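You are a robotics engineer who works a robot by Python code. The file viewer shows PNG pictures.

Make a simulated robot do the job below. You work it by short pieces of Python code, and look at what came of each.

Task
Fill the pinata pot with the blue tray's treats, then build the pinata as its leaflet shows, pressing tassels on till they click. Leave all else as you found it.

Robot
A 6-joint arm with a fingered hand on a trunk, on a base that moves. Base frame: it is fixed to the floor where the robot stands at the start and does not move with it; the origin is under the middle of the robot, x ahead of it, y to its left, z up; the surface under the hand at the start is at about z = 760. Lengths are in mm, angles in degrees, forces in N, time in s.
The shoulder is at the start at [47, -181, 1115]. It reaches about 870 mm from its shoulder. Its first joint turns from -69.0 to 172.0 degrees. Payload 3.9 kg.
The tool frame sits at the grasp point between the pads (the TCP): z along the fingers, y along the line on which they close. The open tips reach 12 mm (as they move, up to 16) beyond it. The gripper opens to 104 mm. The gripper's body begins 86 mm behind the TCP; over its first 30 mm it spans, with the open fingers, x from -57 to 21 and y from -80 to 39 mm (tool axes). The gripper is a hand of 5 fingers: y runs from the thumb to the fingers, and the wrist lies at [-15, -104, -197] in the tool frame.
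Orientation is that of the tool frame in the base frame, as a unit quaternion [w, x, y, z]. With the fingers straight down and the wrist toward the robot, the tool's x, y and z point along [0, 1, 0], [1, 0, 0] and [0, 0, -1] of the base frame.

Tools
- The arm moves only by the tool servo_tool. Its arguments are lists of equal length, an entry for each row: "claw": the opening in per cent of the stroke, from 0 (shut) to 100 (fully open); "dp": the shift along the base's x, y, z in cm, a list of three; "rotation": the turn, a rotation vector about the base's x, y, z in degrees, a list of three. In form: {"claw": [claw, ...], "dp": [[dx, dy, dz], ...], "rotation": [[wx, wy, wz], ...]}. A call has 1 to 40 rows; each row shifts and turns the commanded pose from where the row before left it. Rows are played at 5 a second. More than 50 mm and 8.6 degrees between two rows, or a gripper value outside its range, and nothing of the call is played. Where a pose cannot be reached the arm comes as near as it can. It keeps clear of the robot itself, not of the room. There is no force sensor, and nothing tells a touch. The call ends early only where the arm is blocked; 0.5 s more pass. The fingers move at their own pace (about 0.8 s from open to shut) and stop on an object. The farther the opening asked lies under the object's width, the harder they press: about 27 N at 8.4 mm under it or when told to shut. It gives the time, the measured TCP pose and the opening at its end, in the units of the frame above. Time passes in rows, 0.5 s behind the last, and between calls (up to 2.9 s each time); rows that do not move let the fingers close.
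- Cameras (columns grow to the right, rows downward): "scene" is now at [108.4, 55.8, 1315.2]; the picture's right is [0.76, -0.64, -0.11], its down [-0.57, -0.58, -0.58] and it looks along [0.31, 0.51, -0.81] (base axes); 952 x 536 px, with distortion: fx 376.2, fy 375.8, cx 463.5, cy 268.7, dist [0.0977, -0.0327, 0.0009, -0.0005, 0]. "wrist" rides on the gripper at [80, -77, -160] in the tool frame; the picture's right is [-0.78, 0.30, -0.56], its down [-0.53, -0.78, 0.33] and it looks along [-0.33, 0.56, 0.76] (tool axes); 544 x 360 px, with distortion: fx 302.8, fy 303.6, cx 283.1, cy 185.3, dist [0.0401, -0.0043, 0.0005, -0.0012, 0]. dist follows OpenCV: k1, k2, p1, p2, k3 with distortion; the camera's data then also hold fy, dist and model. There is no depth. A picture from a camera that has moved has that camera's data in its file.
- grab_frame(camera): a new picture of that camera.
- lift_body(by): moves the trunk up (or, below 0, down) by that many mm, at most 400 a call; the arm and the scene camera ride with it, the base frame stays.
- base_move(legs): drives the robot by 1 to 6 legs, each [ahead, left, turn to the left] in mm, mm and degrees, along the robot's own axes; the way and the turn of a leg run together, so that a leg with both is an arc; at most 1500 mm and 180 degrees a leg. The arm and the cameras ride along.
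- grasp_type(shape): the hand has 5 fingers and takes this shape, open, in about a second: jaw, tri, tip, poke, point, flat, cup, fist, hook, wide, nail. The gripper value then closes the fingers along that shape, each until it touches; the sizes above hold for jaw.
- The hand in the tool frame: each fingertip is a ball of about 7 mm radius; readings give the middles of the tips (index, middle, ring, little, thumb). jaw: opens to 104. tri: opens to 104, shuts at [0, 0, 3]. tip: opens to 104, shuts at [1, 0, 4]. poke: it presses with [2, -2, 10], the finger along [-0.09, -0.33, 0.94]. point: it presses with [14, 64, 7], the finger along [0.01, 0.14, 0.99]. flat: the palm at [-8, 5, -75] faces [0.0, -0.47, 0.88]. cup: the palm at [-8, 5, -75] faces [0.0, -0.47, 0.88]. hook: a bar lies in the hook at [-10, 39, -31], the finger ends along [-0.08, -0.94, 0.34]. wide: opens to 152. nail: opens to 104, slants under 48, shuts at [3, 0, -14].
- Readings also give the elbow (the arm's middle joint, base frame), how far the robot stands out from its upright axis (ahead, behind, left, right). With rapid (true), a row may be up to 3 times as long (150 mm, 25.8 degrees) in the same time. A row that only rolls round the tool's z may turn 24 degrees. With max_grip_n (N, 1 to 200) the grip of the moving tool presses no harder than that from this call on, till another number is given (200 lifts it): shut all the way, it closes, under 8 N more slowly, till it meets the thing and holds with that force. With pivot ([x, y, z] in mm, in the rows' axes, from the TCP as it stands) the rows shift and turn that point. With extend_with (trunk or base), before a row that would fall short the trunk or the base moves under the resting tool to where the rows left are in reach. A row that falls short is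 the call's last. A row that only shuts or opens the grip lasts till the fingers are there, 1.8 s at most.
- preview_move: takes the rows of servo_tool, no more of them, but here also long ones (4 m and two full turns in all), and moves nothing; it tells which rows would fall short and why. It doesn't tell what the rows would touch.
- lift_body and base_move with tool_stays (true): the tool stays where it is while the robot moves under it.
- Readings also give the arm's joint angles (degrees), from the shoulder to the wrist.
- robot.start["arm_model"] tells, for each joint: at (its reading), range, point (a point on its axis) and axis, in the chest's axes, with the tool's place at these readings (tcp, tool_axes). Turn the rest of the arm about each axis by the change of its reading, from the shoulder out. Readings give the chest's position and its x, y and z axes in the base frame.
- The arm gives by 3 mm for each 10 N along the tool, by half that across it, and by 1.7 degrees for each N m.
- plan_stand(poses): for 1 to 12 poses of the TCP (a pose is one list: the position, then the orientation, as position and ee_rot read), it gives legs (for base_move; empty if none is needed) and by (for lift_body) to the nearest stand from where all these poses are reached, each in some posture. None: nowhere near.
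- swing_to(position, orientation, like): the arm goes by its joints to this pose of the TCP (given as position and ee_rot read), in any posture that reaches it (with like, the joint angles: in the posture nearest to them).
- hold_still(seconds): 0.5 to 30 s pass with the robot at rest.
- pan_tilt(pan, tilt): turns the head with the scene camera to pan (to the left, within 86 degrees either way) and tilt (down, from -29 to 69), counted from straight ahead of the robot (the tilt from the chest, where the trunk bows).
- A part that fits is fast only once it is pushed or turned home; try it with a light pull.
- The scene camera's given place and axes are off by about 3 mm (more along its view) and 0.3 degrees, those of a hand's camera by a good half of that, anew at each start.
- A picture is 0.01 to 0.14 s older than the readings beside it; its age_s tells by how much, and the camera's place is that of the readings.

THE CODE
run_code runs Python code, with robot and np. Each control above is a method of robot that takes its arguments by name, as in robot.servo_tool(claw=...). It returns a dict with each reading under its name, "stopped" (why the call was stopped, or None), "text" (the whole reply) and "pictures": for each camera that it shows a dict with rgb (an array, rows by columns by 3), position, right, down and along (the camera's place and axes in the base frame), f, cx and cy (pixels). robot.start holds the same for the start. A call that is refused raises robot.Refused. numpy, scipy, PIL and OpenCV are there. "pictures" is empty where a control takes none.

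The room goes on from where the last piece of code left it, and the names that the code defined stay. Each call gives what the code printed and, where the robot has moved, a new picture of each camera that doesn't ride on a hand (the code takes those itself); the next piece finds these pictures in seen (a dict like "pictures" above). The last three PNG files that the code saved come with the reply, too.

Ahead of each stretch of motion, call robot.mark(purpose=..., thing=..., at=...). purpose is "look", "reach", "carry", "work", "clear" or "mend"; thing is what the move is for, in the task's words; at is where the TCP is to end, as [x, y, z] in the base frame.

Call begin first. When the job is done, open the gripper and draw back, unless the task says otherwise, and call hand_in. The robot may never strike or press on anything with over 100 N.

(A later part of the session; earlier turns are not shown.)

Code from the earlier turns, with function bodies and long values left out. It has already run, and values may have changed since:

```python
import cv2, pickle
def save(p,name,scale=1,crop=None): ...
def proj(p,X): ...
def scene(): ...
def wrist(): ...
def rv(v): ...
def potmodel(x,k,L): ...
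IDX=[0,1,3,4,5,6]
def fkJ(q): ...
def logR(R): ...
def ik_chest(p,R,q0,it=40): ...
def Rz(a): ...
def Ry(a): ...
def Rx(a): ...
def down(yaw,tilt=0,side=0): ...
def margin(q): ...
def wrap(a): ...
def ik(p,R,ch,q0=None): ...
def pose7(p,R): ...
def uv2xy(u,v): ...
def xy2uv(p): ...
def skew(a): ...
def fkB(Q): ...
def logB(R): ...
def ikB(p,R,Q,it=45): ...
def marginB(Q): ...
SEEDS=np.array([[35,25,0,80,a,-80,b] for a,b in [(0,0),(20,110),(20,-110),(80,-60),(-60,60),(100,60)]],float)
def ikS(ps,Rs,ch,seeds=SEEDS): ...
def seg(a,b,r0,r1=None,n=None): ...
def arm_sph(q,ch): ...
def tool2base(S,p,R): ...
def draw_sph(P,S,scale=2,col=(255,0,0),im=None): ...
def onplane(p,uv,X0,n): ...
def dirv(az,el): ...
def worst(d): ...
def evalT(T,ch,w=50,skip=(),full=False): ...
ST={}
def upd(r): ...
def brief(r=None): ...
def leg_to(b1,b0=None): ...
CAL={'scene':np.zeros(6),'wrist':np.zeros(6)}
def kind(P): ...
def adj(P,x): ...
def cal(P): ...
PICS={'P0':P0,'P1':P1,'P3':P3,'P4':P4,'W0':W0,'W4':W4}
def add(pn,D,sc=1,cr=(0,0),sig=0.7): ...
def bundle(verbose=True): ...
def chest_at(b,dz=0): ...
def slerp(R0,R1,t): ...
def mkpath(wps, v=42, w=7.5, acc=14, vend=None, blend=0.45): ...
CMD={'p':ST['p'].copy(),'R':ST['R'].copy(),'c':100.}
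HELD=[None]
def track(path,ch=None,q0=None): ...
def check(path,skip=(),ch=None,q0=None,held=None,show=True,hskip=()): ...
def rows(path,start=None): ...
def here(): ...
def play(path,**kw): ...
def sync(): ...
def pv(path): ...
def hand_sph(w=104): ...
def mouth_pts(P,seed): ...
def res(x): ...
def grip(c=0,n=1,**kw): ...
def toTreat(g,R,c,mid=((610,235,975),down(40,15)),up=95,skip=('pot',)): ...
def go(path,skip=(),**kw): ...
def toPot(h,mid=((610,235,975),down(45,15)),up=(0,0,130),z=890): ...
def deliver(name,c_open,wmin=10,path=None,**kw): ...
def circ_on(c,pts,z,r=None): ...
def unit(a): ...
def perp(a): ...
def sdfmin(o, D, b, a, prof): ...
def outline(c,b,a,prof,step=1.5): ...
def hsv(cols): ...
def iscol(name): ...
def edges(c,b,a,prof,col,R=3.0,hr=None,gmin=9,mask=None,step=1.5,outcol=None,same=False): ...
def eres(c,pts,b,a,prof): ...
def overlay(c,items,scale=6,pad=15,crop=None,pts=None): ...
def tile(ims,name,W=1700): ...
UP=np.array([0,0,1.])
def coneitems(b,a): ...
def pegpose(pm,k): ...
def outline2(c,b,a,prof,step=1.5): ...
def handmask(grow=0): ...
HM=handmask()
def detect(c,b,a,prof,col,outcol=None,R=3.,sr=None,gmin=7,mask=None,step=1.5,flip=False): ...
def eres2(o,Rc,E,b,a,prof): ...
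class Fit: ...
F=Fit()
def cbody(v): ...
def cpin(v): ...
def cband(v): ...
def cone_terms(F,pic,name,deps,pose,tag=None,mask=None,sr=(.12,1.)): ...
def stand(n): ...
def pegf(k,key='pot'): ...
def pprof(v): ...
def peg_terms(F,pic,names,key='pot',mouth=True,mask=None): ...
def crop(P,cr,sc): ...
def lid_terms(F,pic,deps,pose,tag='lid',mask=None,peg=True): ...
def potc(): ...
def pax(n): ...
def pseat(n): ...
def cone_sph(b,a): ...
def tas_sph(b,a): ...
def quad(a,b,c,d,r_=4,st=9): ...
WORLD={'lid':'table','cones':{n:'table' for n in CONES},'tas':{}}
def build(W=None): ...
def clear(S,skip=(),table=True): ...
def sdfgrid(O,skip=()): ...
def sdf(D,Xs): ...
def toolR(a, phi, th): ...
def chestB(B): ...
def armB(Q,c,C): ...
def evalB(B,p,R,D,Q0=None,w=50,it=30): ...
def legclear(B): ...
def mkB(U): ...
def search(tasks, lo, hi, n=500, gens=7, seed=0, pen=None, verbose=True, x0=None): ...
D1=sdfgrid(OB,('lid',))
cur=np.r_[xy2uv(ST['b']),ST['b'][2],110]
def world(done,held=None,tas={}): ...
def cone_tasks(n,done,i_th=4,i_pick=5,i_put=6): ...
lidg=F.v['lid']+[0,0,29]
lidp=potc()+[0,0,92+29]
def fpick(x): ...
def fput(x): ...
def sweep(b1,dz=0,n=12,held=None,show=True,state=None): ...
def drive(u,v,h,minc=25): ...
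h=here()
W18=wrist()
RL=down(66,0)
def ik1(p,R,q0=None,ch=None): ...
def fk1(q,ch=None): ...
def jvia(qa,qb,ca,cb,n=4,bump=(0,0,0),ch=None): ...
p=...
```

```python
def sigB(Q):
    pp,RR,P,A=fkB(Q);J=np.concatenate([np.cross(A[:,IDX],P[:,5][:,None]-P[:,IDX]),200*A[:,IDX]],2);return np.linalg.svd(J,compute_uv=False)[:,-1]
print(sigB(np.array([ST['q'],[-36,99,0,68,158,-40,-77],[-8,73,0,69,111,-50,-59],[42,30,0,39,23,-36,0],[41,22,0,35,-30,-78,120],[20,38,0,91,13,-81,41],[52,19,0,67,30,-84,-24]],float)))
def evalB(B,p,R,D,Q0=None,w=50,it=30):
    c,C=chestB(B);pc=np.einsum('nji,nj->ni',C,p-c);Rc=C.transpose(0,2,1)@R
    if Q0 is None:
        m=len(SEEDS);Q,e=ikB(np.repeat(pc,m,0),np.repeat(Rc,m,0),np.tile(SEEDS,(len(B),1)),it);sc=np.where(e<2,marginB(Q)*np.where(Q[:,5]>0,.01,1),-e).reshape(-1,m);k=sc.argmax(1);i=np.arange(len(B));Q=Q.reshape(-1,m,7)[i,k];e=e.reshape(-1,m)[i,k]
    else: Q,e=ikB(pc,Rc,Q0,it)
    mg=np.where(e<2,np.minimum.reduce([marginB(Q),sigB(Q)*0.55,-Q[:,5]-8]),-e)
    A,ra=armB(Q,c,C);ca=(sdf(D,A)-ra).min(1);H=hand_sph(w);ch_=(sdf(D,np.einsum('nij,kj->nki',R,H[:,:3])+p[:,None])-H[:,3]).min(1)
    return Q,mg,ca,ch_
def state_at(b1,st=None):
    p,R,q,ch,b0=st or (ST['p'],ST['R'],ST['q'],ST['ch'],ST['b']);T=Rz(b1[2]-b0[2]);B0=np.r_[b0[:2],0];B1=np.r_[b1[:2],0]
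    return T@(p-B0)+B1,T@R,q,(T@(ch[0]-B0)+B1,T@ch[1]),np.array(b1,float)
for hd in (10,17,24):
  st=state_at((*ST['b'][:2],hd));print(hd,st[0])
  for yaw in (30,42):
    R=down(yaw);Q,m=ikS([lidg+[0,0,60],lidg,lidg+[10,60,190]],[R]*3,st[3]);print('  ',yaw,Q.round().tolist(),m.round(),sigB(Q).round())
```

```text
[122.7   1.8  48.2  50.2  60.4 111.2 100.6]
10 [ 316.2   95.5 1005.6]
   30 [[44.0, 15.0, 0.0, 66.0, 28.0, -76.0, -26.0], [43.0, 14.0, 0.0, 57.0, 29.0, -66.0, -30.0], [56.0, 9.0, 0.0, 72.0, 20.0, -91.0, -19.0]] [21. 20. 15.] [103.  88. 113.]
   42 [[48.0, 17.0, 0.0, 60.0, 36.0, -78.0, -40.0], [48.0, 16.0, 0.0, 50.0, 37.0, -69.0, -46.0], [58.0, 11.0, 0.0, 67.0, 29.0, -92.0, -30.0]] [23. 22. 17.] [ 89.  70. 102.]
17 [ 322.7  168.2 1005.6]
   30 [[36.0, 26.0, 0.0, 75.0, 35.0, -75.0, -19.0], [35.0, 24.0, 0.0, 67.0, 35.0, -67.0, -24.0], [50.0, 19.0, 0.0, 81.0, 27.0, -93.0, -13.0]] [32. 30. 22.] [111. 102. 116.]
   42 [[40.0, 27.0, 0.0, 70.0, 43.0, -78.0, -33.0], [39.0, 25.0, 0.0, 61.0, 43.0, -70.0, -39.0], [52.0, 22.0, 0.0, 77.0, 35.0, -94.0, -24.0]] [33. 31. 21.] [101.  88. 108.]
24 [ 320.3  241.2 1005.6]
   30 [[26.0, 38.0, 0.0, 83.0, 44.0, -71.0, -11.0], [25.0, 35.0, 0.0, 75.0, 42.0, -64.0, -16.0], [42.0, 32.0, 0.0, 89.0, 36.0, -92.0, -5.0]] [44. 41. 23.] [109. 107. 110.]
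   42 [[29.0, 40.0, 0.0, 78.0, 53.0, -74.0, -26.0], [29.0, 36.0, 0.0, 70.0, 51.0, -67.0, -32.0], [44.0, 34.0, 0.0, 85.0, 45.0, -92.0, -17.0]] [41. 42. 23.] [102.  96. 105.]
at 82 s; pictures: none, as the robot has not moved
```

```python
drive(*xy2uv(ST['b']),22)
RL=down(45,0);CMD['c']=38
go(mkpath([here(),(lidg+[-10,30,110],RL,38),(lidg+[0,0,55],RL,38)],vend=9))
def snap(name,cam='wrist'):
    P=wrist() if cam=='wrist' else scene();PICS[name]=P;F.pic(name,P);P['tcp']=(ST['p'].copy(),ST['R'].copy());P['ft']=np.array(ST['r']['fingertips']);P['w']=ST['w'];return P
snap('W19');snap('P7','scene');save(PICS['W19'],'a.png',3)
```

```text
sweep ('rim', 90) legs 289 max u -227
base [-274.1  181.    22. ] uv [-227.2  237.2] p [ 322.5  221.1 1005.9] stopped None t 84.2 out [625.0, 313.0, 284.0, 328.0]
rows 11 ikerr 0.1 at 10 margin 17.0 at 0 maxdq 6.0 qend [ 33.  36.   0.  74.  51. -76. -32.] 
  near [((32, 10), 'hand_lid')]
t 87.3 p [414.4 -20.8 865.7] err [ 0.9 -1.2  0.1] [0.3 0.  0.1] w 37.8 q [ 33.  36.   0.  75.  52. -76. -31.] stopped None
at 87 s; pictures: scene, a.png
```

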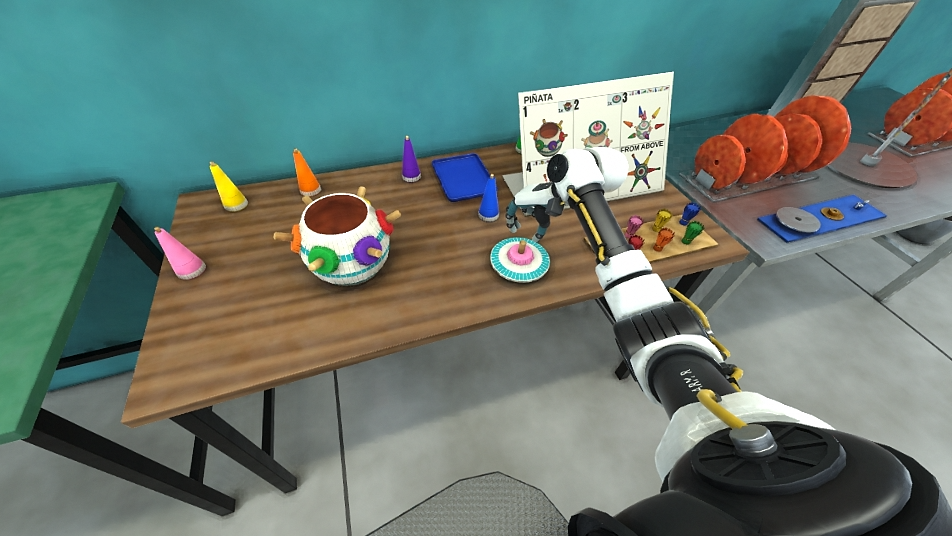

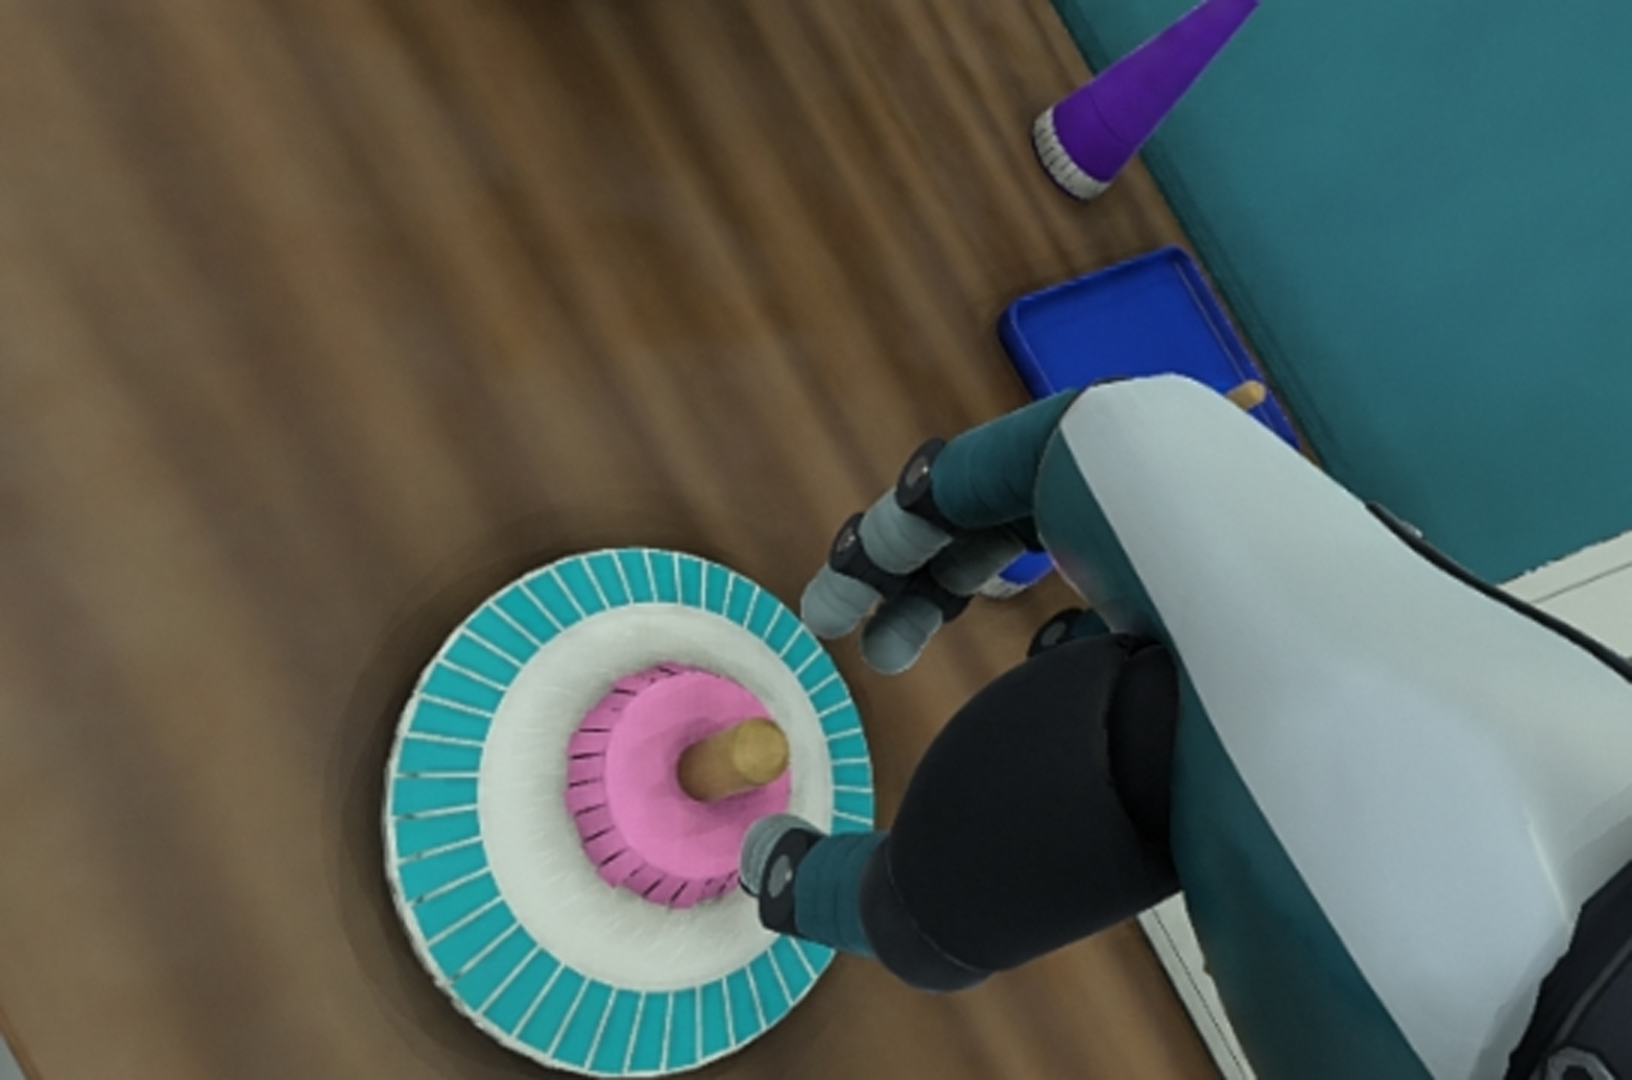

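```python
PICS['W18']=W18;F.pic('W18',W18)
def polymask(P,polys,sc=1):
    m=np.zeros(P['rgb'].shape[:2],'u1')
    for p in polys: cv2.fillPoly(m,[(np.array(p)/sc).astype('i4')],1)
    return m>0
def sphmask(c,S,grow=1.5):
    m=np.zeros(c['rgb'].shape[:2],'u1');d=(S[:,:3]-c['position'])@c['along'];ok=d>20;S=S[ok];d=d[ok];uv=proj(c,S[:,:3]);n=np.linalg.norm(S[:,:3]-c['position'],axis=1)/d
    for u,r_,dd,k in zip(uv,S[:,3],d,n):
        if k<1.9: cv2.circle(m,(int(u[0]),int(u[1])),int(r_*c['f']/dd*k+grow),1,-1)
    return m>0
def fingermask(P):
    p,R=P['tcp'];ft=P['ft'];S=[seg(ft[4],(0,ft[4][1]*.7-10,-38),7.5,10.5,10),seg((0,ft[4][1]*.7-10,-38),(2,-28,-85),12,16,8)]
    for t in ft[:2]: k=np.array([t[0],t[1]*.65+22,t[2]-35]);S+=[seg(t,k,7.2,8.5,10),seg(k,(t[0],25,-85),9,11,8)]
    return sphmask(adj(P,F.v['wrist']),tool2base(np.vstack(S),p,R))
n0=len(F.T)
peg_terms(F,'W18',['orange','blue','yellow']);peg_terms(F,'P7',['orange','green','purple','red','yellow','blue'])
for p,ns in {'W18':['pink','yellow'],'P7':['pink','yellow','orange','purple','blue'],'W19':['purple']}.items():
    for n in ns: cone_terms(F,p,n,['c_'+n,'tz'],stand(n))
lid_terms(F,'W19',['lid'],lambda v:(v['lid'],UP),mask=fingermask(PICS['W19']));lid_terms(F,'P7',['lid'],lambda v:(v['lid'],UP))
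for R_ in (5,3,2): F.detect(R_,F.T[n0:]);F.solve(2)
F.show('scene','wrist','lid','ls','pot','el','ps','mo','tz','W18','W19','P7')
tile([F.view('W19',['lid'],5),F.view('P7',['peg'],6)],'a.png');save(np.where(fingermask(PICS['W19'])[...,None]|HM[...,None],PICS['W19']['rgb']//2+90,PICS['W19']['rgb']).astype('u1'),'b.png',2)
```

```text
scene [-1.4, -0.79, -6.7, -0.08, 0.06, 0.01] +- [0.49, 0.74, 0.65, 0.05, 0.05, 0.05]
wrist [-1.64, 1.67, 2.65, -0.17, -0.11, 0.12] +- [0.63, 0.41, 0.67, 0.05, 0.04, 0.05]
lid [413.89, -20.04, 780.8] +- [0.65, 0.37, 1.34]
ls [52.03, 68.5, 17.37, 45.0] +- [0.21, 4.0, 0.39, 3.0]
pot [437.45, 380.14, 830.02, 223.02] +- [0.47, 0.42, 1.05, 0.05]
el [24.78] +- [0.2]
ps [7.87, 108.14, 141.1] +- [0.04, 0.25, 0.26]
mo [87.09, 62.76] +- [0.5, 0.09]
tz [761.86] +- [1.66]
W18 [0.56, 0.2, 0.51, 0.0, -0.09, 0.06] +- [0.33, 0.31, 0.28, 0.05, 0.05, 0.05]
W19 [-0.41, -0.74, 0.7, -0.01, 0.02, -0.09] +- [0.4, 0.38, 0.43, 0.06, 0.06, 0.06]
P7 [0.48, 0.01, 0.06, -0.02, -0.01, 0.0] +- [0.46, 0.47, 0.41, 0.05, 0.05, 0.05]
at 87 s; pictures: a.png, b.png
```

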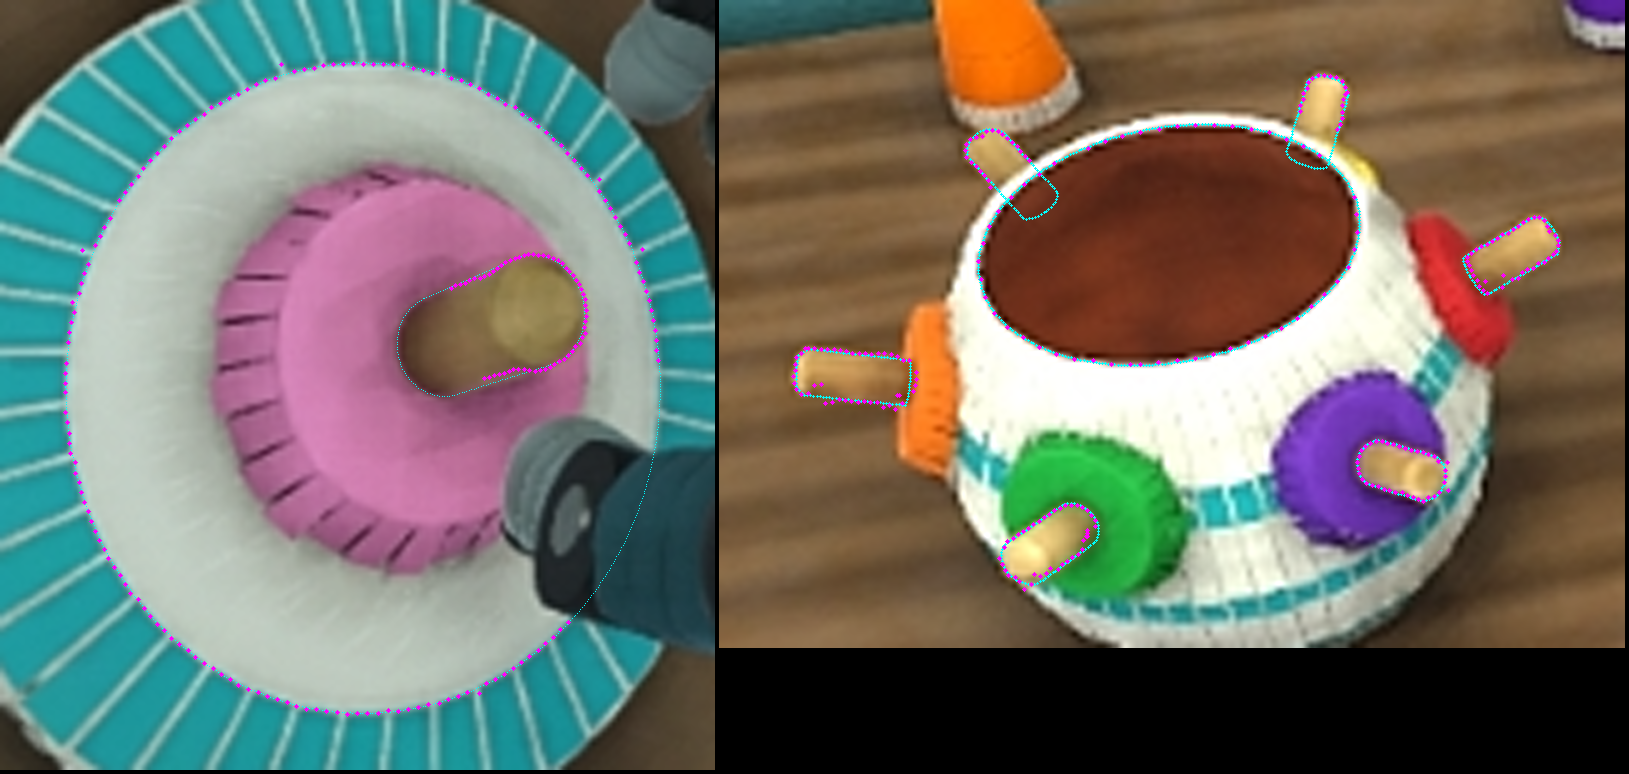

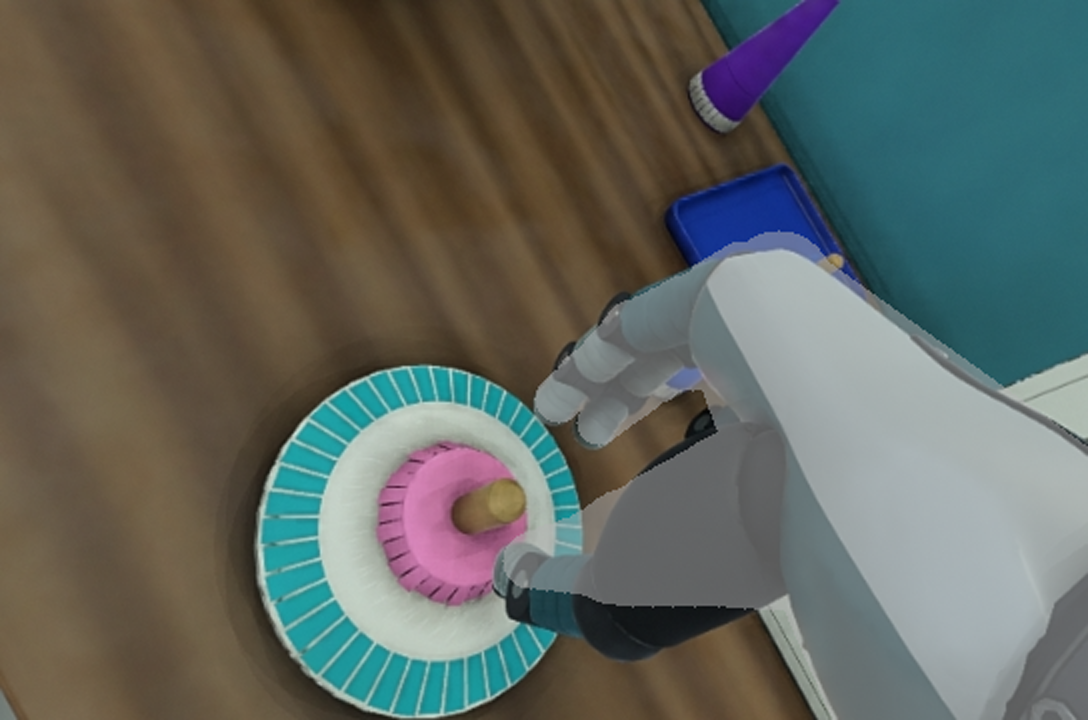

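```python
def truetcp(name):
    P=PICS[name];x=F.v[name];R0=F.R0[name];dR=R0.T@rv(np.radians(x[3:])).T@R0;p,R=P['tcp'];o=np.array(P['position'])
    return o+R0.T@x[:3]+dR@(p-o),dR@R
def resync(name): p,R=truetcp(name);print('true tcp',p,'cmd',CMD['p'],np.degrees(logR(R@CMD['R'].T)));CMD.update(p=p,R=R)
resync('W19')
g=np.r_[F.v['lid'][:2],811.8]
go(mkpath([here(),(g+[0,0,25],RL,34),(g,RL,34)],vend=6)+[(g,RL,0)],('lid',),max_grip_n=20)
snap('W20');save(PICS['W20'],'a.png',3);print(ST['r']['fingertips'])
```

```text
true tcp [414.6 -19.8 865.1] cmd [413.5 -19.6 865.6] [0.3 0.  0. ]
rows 6 ikerr 0.0 at 4 margin 39.0 at 4 maxdq 3.0 qend [ 33.  33.   0.  66.  51. -70. -38.] 
  near [((38, 4), 'hand_table')]
t 90.1 p [412.8 -20.7 811.6] err [-1.1 -0.7 -0.2] [-0.2  0.1  0.1] w 8.6 q [ 32.  33.   0.  68.  50. -70. -37.] stopped None
[[7.9, 12.2, 3.5], [-9.5, 13.7, 3.9], [-25.3, -7.2, -57.3], [-36.0, -7.6, -62.9], [0.8, -8.8, 2.3]]
at 90 s; pictures: scene, a.png
```

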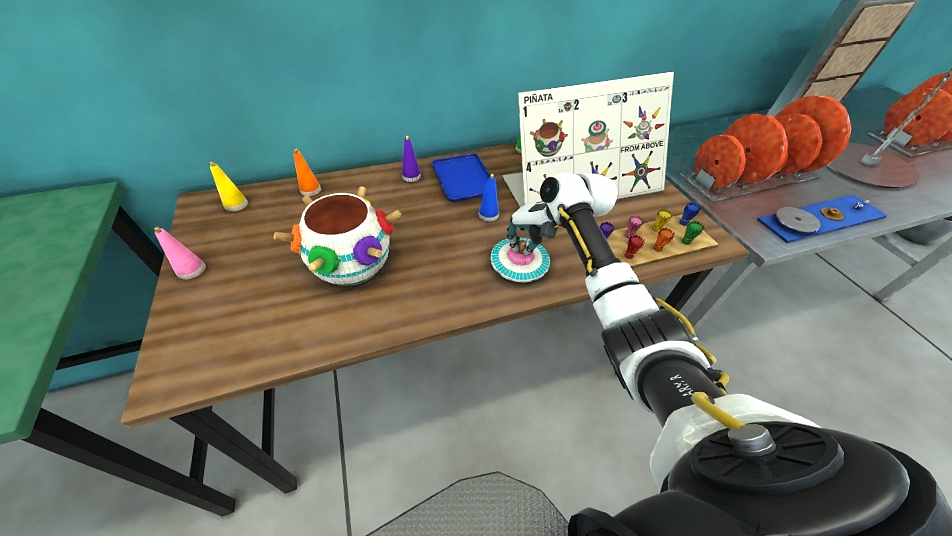

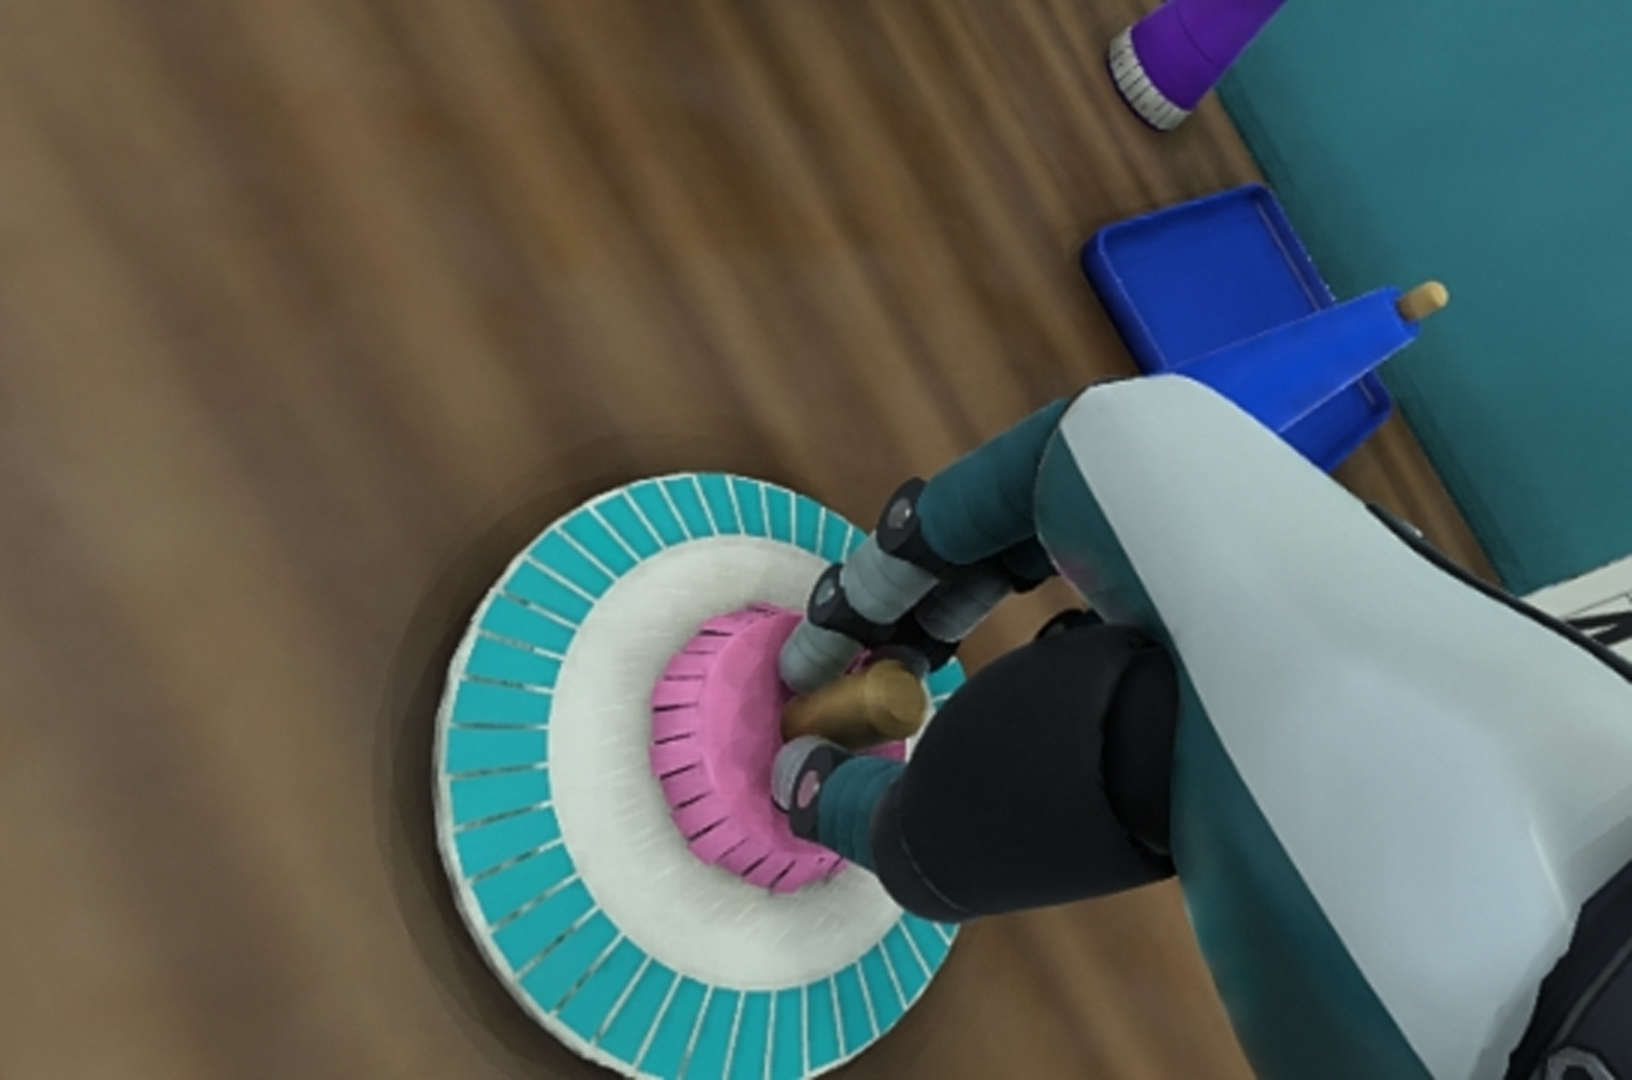

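```python
def tcp_of(name,v):
    P=PICS[name];x=v[name];R0=F.R0[name];dR=R0.T@rv(np.radians(x[3:])).T@R0;p,R=P['tcp'];o=np.array(P['position'])
    return o+R0.T@x[:3]+dR@(p-o),dR@R
AX0={}
def ihpose(key,v):
    x=v[key];a0=AX0[key];e1,e2=perp(a0);return x[:3],unit(a0+np.radians(x[3])*e1+np.radians(x[4])*e2)
def inhand(key,wpic):
    def fn(v):
        p,R=tcp_of(wpic,v);b,a=ihpose(key,v);return p+R@b,R@a
    return fn
def newih(key,b,a,sg=(3,3,3,5,5)): AX0[key]=unit(a);F.par(key,np.r_[b,0,0],sg)
WORLD['lid']=None;OB=build()
HELD[0]=np.array([[r_*np.cos(a),r_*np.sin(a),z,8] for r_,z in((63,34),(54,44)) for a in np.linspace(0,6.28,30)])
RL2=down(40);up=np.array([428,70,1015.])
robot.mark(purpose='carry',thing='lid',at=(potc()+[0,0,123]).tolist())
h=here();go(mkpath([h,(h[0]+[0,0,60],RL,0),(up,RL2,0)],acc=8));snap('W21');save(PICS['W21'],'a.png',2)
assert ST['w']>5
drive(*xy2uv(ST['b']),46)
RL3=down(63)
go(mkpath([here(),(np.r_[potc()[:2],992],RL3,0)],vend=8));snap('W22');snap('P8','scene');save(PICS['W22'],'b.png',2)
```

```text
rows 11 ikerr 0.0 at 0 margin 20.0 at 10 maxdq 4.0 qend [ 50.  26.   0.  83.  36. -95. -17.] 
  near [((3, 0), 'held_table'), ((43, 0), 'hand_table')]
t 92.7 p [ 426.8   69.1 1016.5] err [-1.2 -0.9  1.5] [-0.1  0.  -0.1] w 6.7 q [ 49.  26.   0.  84.  36. -96. -16.] stopped None
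sweep ('pot', 36) legs 292 max u -227
base [-273.2  180.8   46.4] uv [-226.4  236.8] p [ 412.7  365.5 1015.3] stopped None t 94.6 out [661.0, 323.0, 284.0, 457.0]
rows 4 ikerr 0.1 at 3 margin 21.0 at 0 maxdq 4.0 qend [ 53.  23.   0.  72.  33. -89. -21.] 
  near [((18, 3), 'held_rim'), ((23, 3), 'held_pot')]
t 96.3 p [437.9 381.2 991.3] err [ 0.4  1.1 -0.7] [-0.  -0.1  0.2] w 6.7 q [ 52.  23.   0.  74.  32. -90. -20.] stopped None
at 96 s; pictures: scene, a.png, b.png
```

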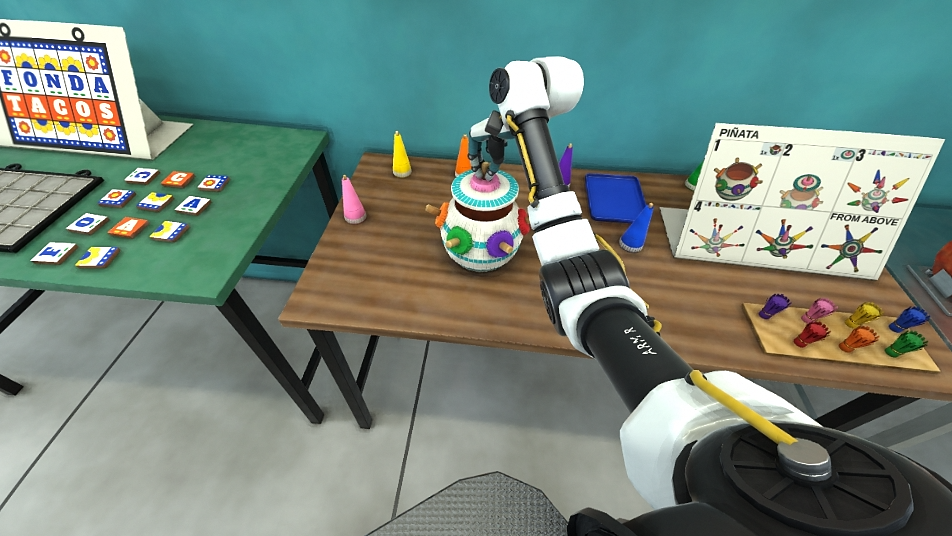

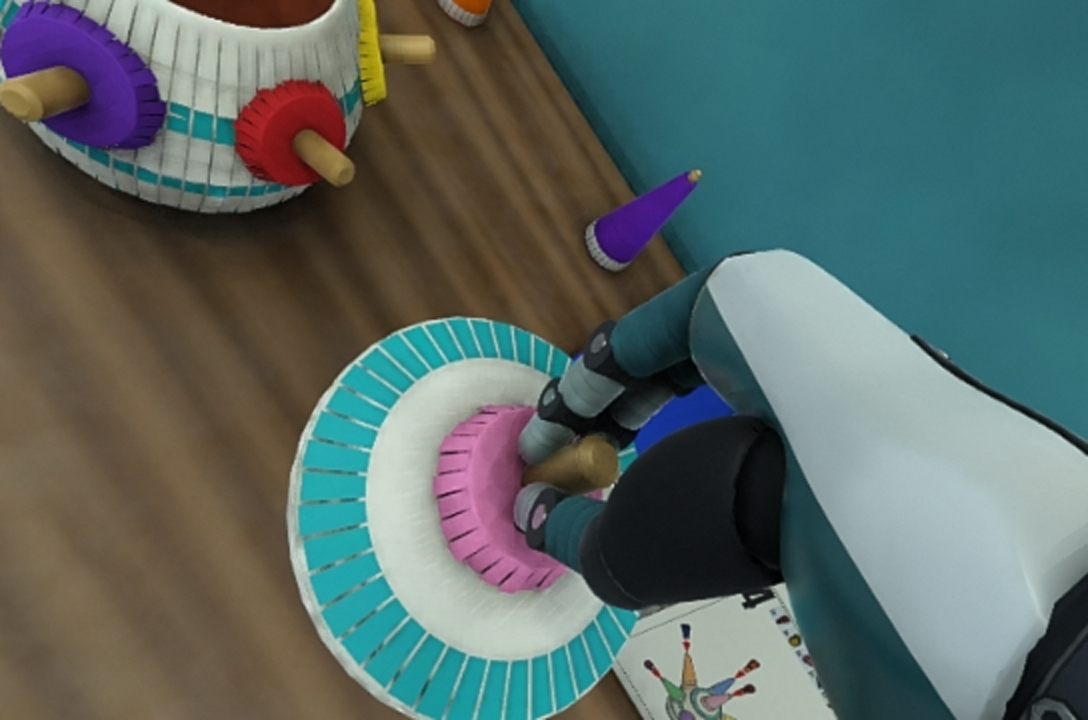

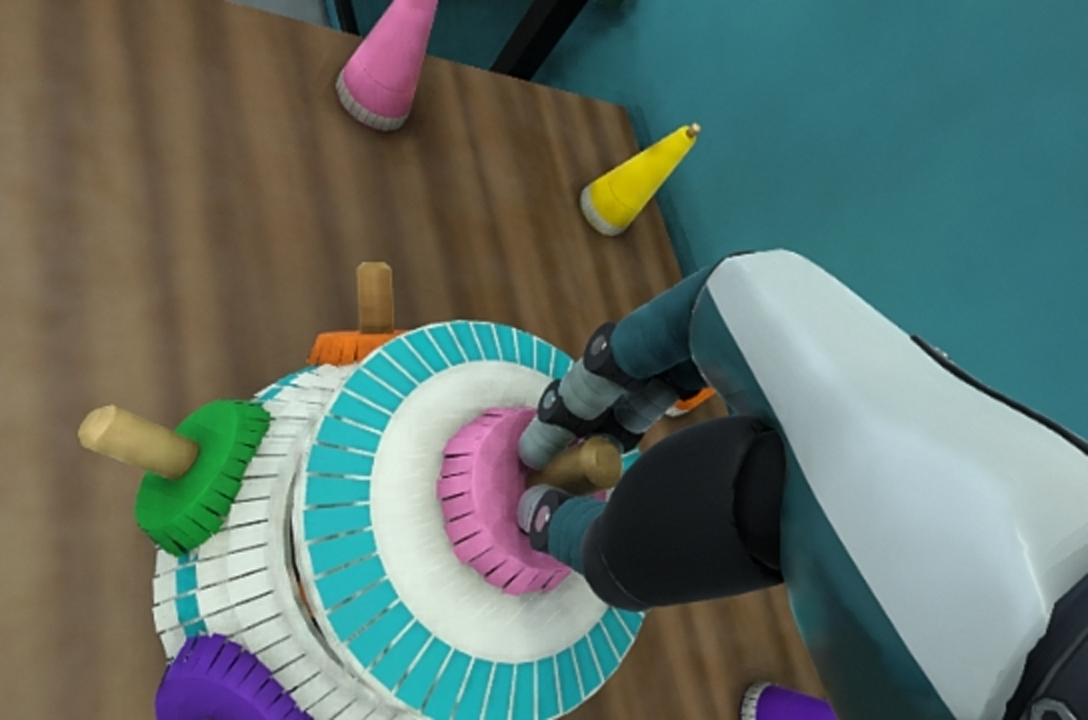

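```python
def fingermask(P):
    p,R=P['tcp'];ft=P['ft'];t=ft[4];S=[seg(t,(t[0]+1,t[1]-6,-22),7.5,8.5,8),seg((t[0]+1,t[1]-6,-22),(t[0]+2,t[1]-14,-42),8,10,6),seg((t[0]+2,t[1]-14,-42),(2,-32,-80),11,16,8)]
    for t in ft[:2]: k=np.array([t[0],t[1]*.65+22,t[2]-35]);S+=[seg(t,k,7.2,8.5,10),seg(k,(t[0],25,-85),9,11,8)]
    return sphmask(adj(P,F.v['wrist']),tool2base(np.vstack(S),p,R))
def maskview(n): return np.where((fingermask(PICS[n])|HM)[...,None],PICS[n]['rgb']//2+90,PICS[n]['rgb']).astype('u1')
n0=len(F.T)
peg_terms(F,'W21',['purple','red','yellow']);cone_terms(F,'W21','purple',['c_purple','tz'],stand('purple'))
peg_terms(F,'W22',['green','orange'],mouth=False);peg_terms(F,'P8',['green','orange','purple'],mouth=False)
for p,ns in {'W22':['pink','yellow'],'P8':['pink','yellow','blue'],'W20':['purple']}.items():
    for n in ns: cone_terms(F,p,n,['c_'+n,'tz'],stand(n))
newih('ihL',[0,3,31],[0,0,-1]);n1=len(F.T)
lid_terms(F,'W22',['ihL'],inhand('ihL','W22'),mask=fingermask(PICS['W22']));lid_terms(F,'P8',['ihL','W22'],inhand('ihL','W22'),peg=False)
for R_ in (9,5,3): F.detect(R_,F.T[n1:]);F.solve(3,['ihL'],F.T[n1:])
for R_ in (3,2): F.detect(R_,F.T[n0:]);F.solve(2)
F.show('scene','wrist','pot','ihL','W22','P8');print(inhand('ihL','W22')(F.v)[0],(inhand('ihL','W22')(F.v)[1]*57.3),PICS['W22']['ft'])
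tile([F.view('W22',['lid'],5),F.view('P8',['lid','peg'],7),cv2.resize(maskview('W22'),None,fx=1.5,fy=1.5)],'a.png')
```

```text
scene [-1.56, -0.71, -6.53, -0.07, 0.04, -0.01] +- [0.47, 0.71, 0.62, 0.05, 0.05, 0.05]
wrist [-1.8, 1.83, 3.21, -0.13, -0.12, 0.11] +- [0.59, 0.38, 0.6, 0.04, 0.04, 0.04]
pot [437.68, 380.41, 829.37, 222.98] +- [0.44, 0.38, 0.95, 0.05]
ihL [-0.71, 1.11, 31.05, -2.24, 0.21] +- [0.52, 0.43, 1.0, 0.36, 0.41]
W22 [0.22, 0.55, 0.5, 0.08, -0.05, 0.02] +- [0.33, 0.34, 0.3, 0.05, 0.05, 0.05]
P8 [0.12, 0.06, -0.02, 0.01, -0.01, 0.0] +- [0.47, 0.49, 0.41, 0.05, 0.04, 0.05]
[439.8 381.2 959.9] [ 1.   2.  57.3] [[  8.   10.3   2.9]
 [-10.8  12.6   3.6]
 [-24.9  -3.5 -64.9]
 [-37.   -4.9 -71.6]
 [ -0.1  -9.1   3.7]]
at 96 s; pictures: a.png
```

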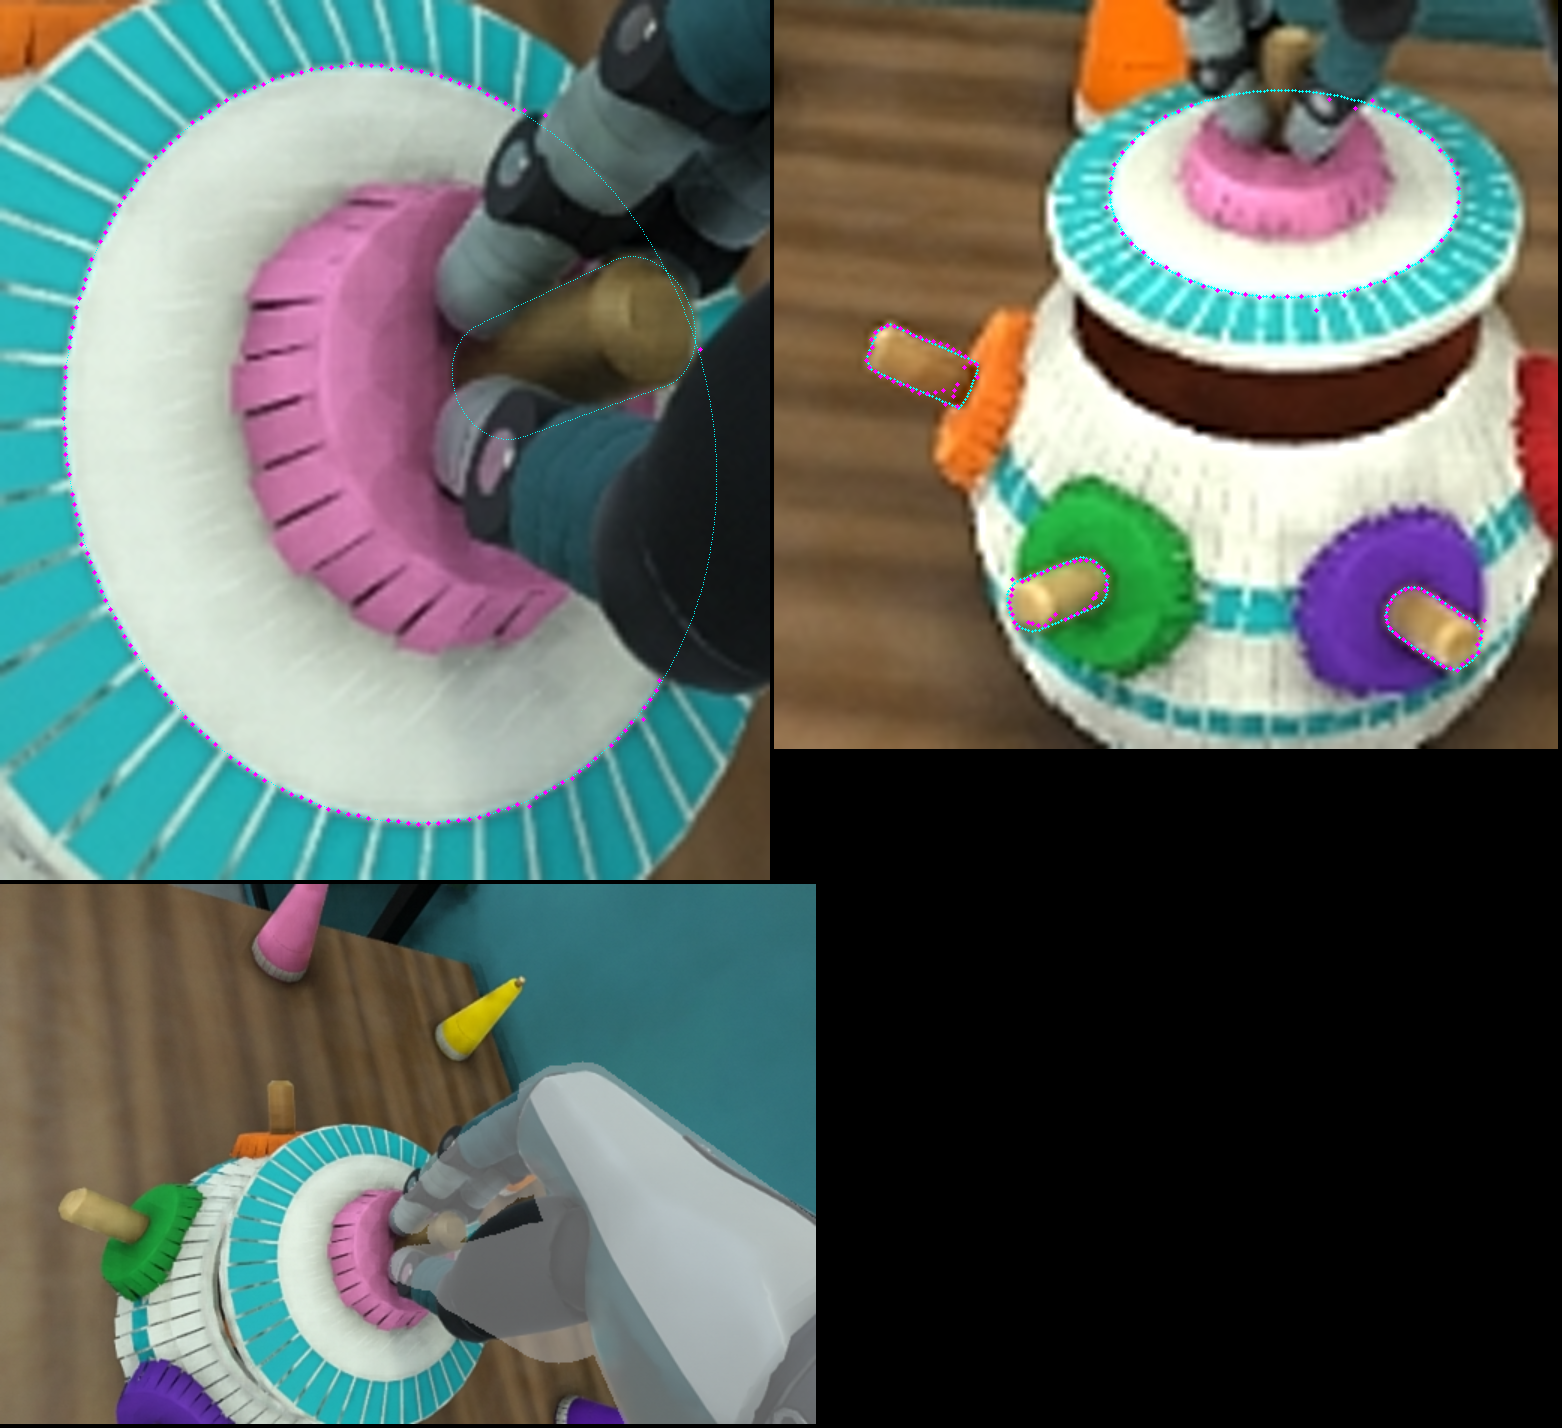

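```python
def align(key,wpic,btarget,atarget):
    # TCP pose that puts the held thing's base point and axis on the target, with the least turn
    p,R=tcp_of(wpic,F.v);b,a=ihpose(key,F.v);aw=R@a;ax=np.cross(aw,atarget);ang=np.arctan2(np.linalg.norm(ax),aw@atarget)
    R2=rv(unit(ax)*ang)@R if ang>1e-6 else R;return np.array(btarget)-R2@b,R2
resync('W22')
pt,Rt=align('ihL','W22',np.r_[potc()[:2],921.5],UP);print(pt)
robot.mark(purpose='work',thing='lid',at=pt.tolist())
p=mkpath([here(),(pt+[0,0,24],Rt,0)],acc=8,vend=12)+[(pt+[0,0,z],Rt,0) for z in (18,12,7,3,0)]
play(p);snap('W23');snap('P9','scene');print(ST['r']['fingertips'])
def fit_local(keys,T,Rs=(7,4,2.5)):
    for R_ in Rs: F.detect(R_,T);F.solve(3,keys,T)
def fit_all(T,Rs=(3,2)):
    for R_ in Rs: F.detect(R_,T);F.solve(2)
n0=len(F.T);peg_terms(F,'W23',['green','orange'],mouth=False);peg_terms(F,'P9',['green','orange','purple'],mouth=False)
for p_,ns in {'W23':['pink','yellow'],'P9':['pink','yellow','blue']}.items():
    for n in ns: cone_terms(F,p_,n,['c_'+n,'tz'],stand(n))
newih('ihL2',*ihpose('ihL',F.v));n1=len(F.T)
lid_terms(F,'W23',['ihL2'],inhand('ihL2','W23'),mask=fingermask(PICS['W23']));lid_terms(F,'P9',['ihL2','W23'],inhand('ihL2','W23'),peg=False)
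fit_local(['ihL2'],F.T[n1:]);fit_all(F.T[n0:]);F.show('ihL2','W23','pot');b,a=inhand('ihL2','W23')(F.v);print(b,a*57.3)
tile([F.view('W23',['lid','peg'],4),F.view('P9',['lid','peg'],7)],'a.png',2000)
```

```text
true tcp [438.6 380.6 990.9] cmd [437.5 380.1 992. ] [-0.1 -0.2  0.1]
[435.9 378.7 952.5]
t 98.4 p [436.  379.2 958.9] err [0.1 0.5 6.4] [ 0.3 -0.5 -0.3] w 7.7 q [ 47.  24.   0.  76.  34. -84. -20.] stopped None
[[8.2, 3.4, 1.0], [-15.1, 11.7, 3.2], [-24.9, -3.5, -64.9], [-37.0, -4.9, -71.6], [0.8, -4.2, 1.9]]
ihL2 [-2.22, 3.87, 31.14, -0.41, 0.35] +- [0.52, 0.44, 0.98, 0.35, 0.42]
W23 [-0.67, 0.3, 0.15, 0.05, -0.02, -0.03] +- [0.3, 0.3, 0.28, 0.05, 0.05, 0.06]
pot [437.74, 380.48, 829.15, 222.97] +- [0.43, 0.36, 0.9, 0.05]
[440.3 382.5 927.4] [ 0.  -0.1 57.3]
at 98 s; pictures: scene, a.png
```

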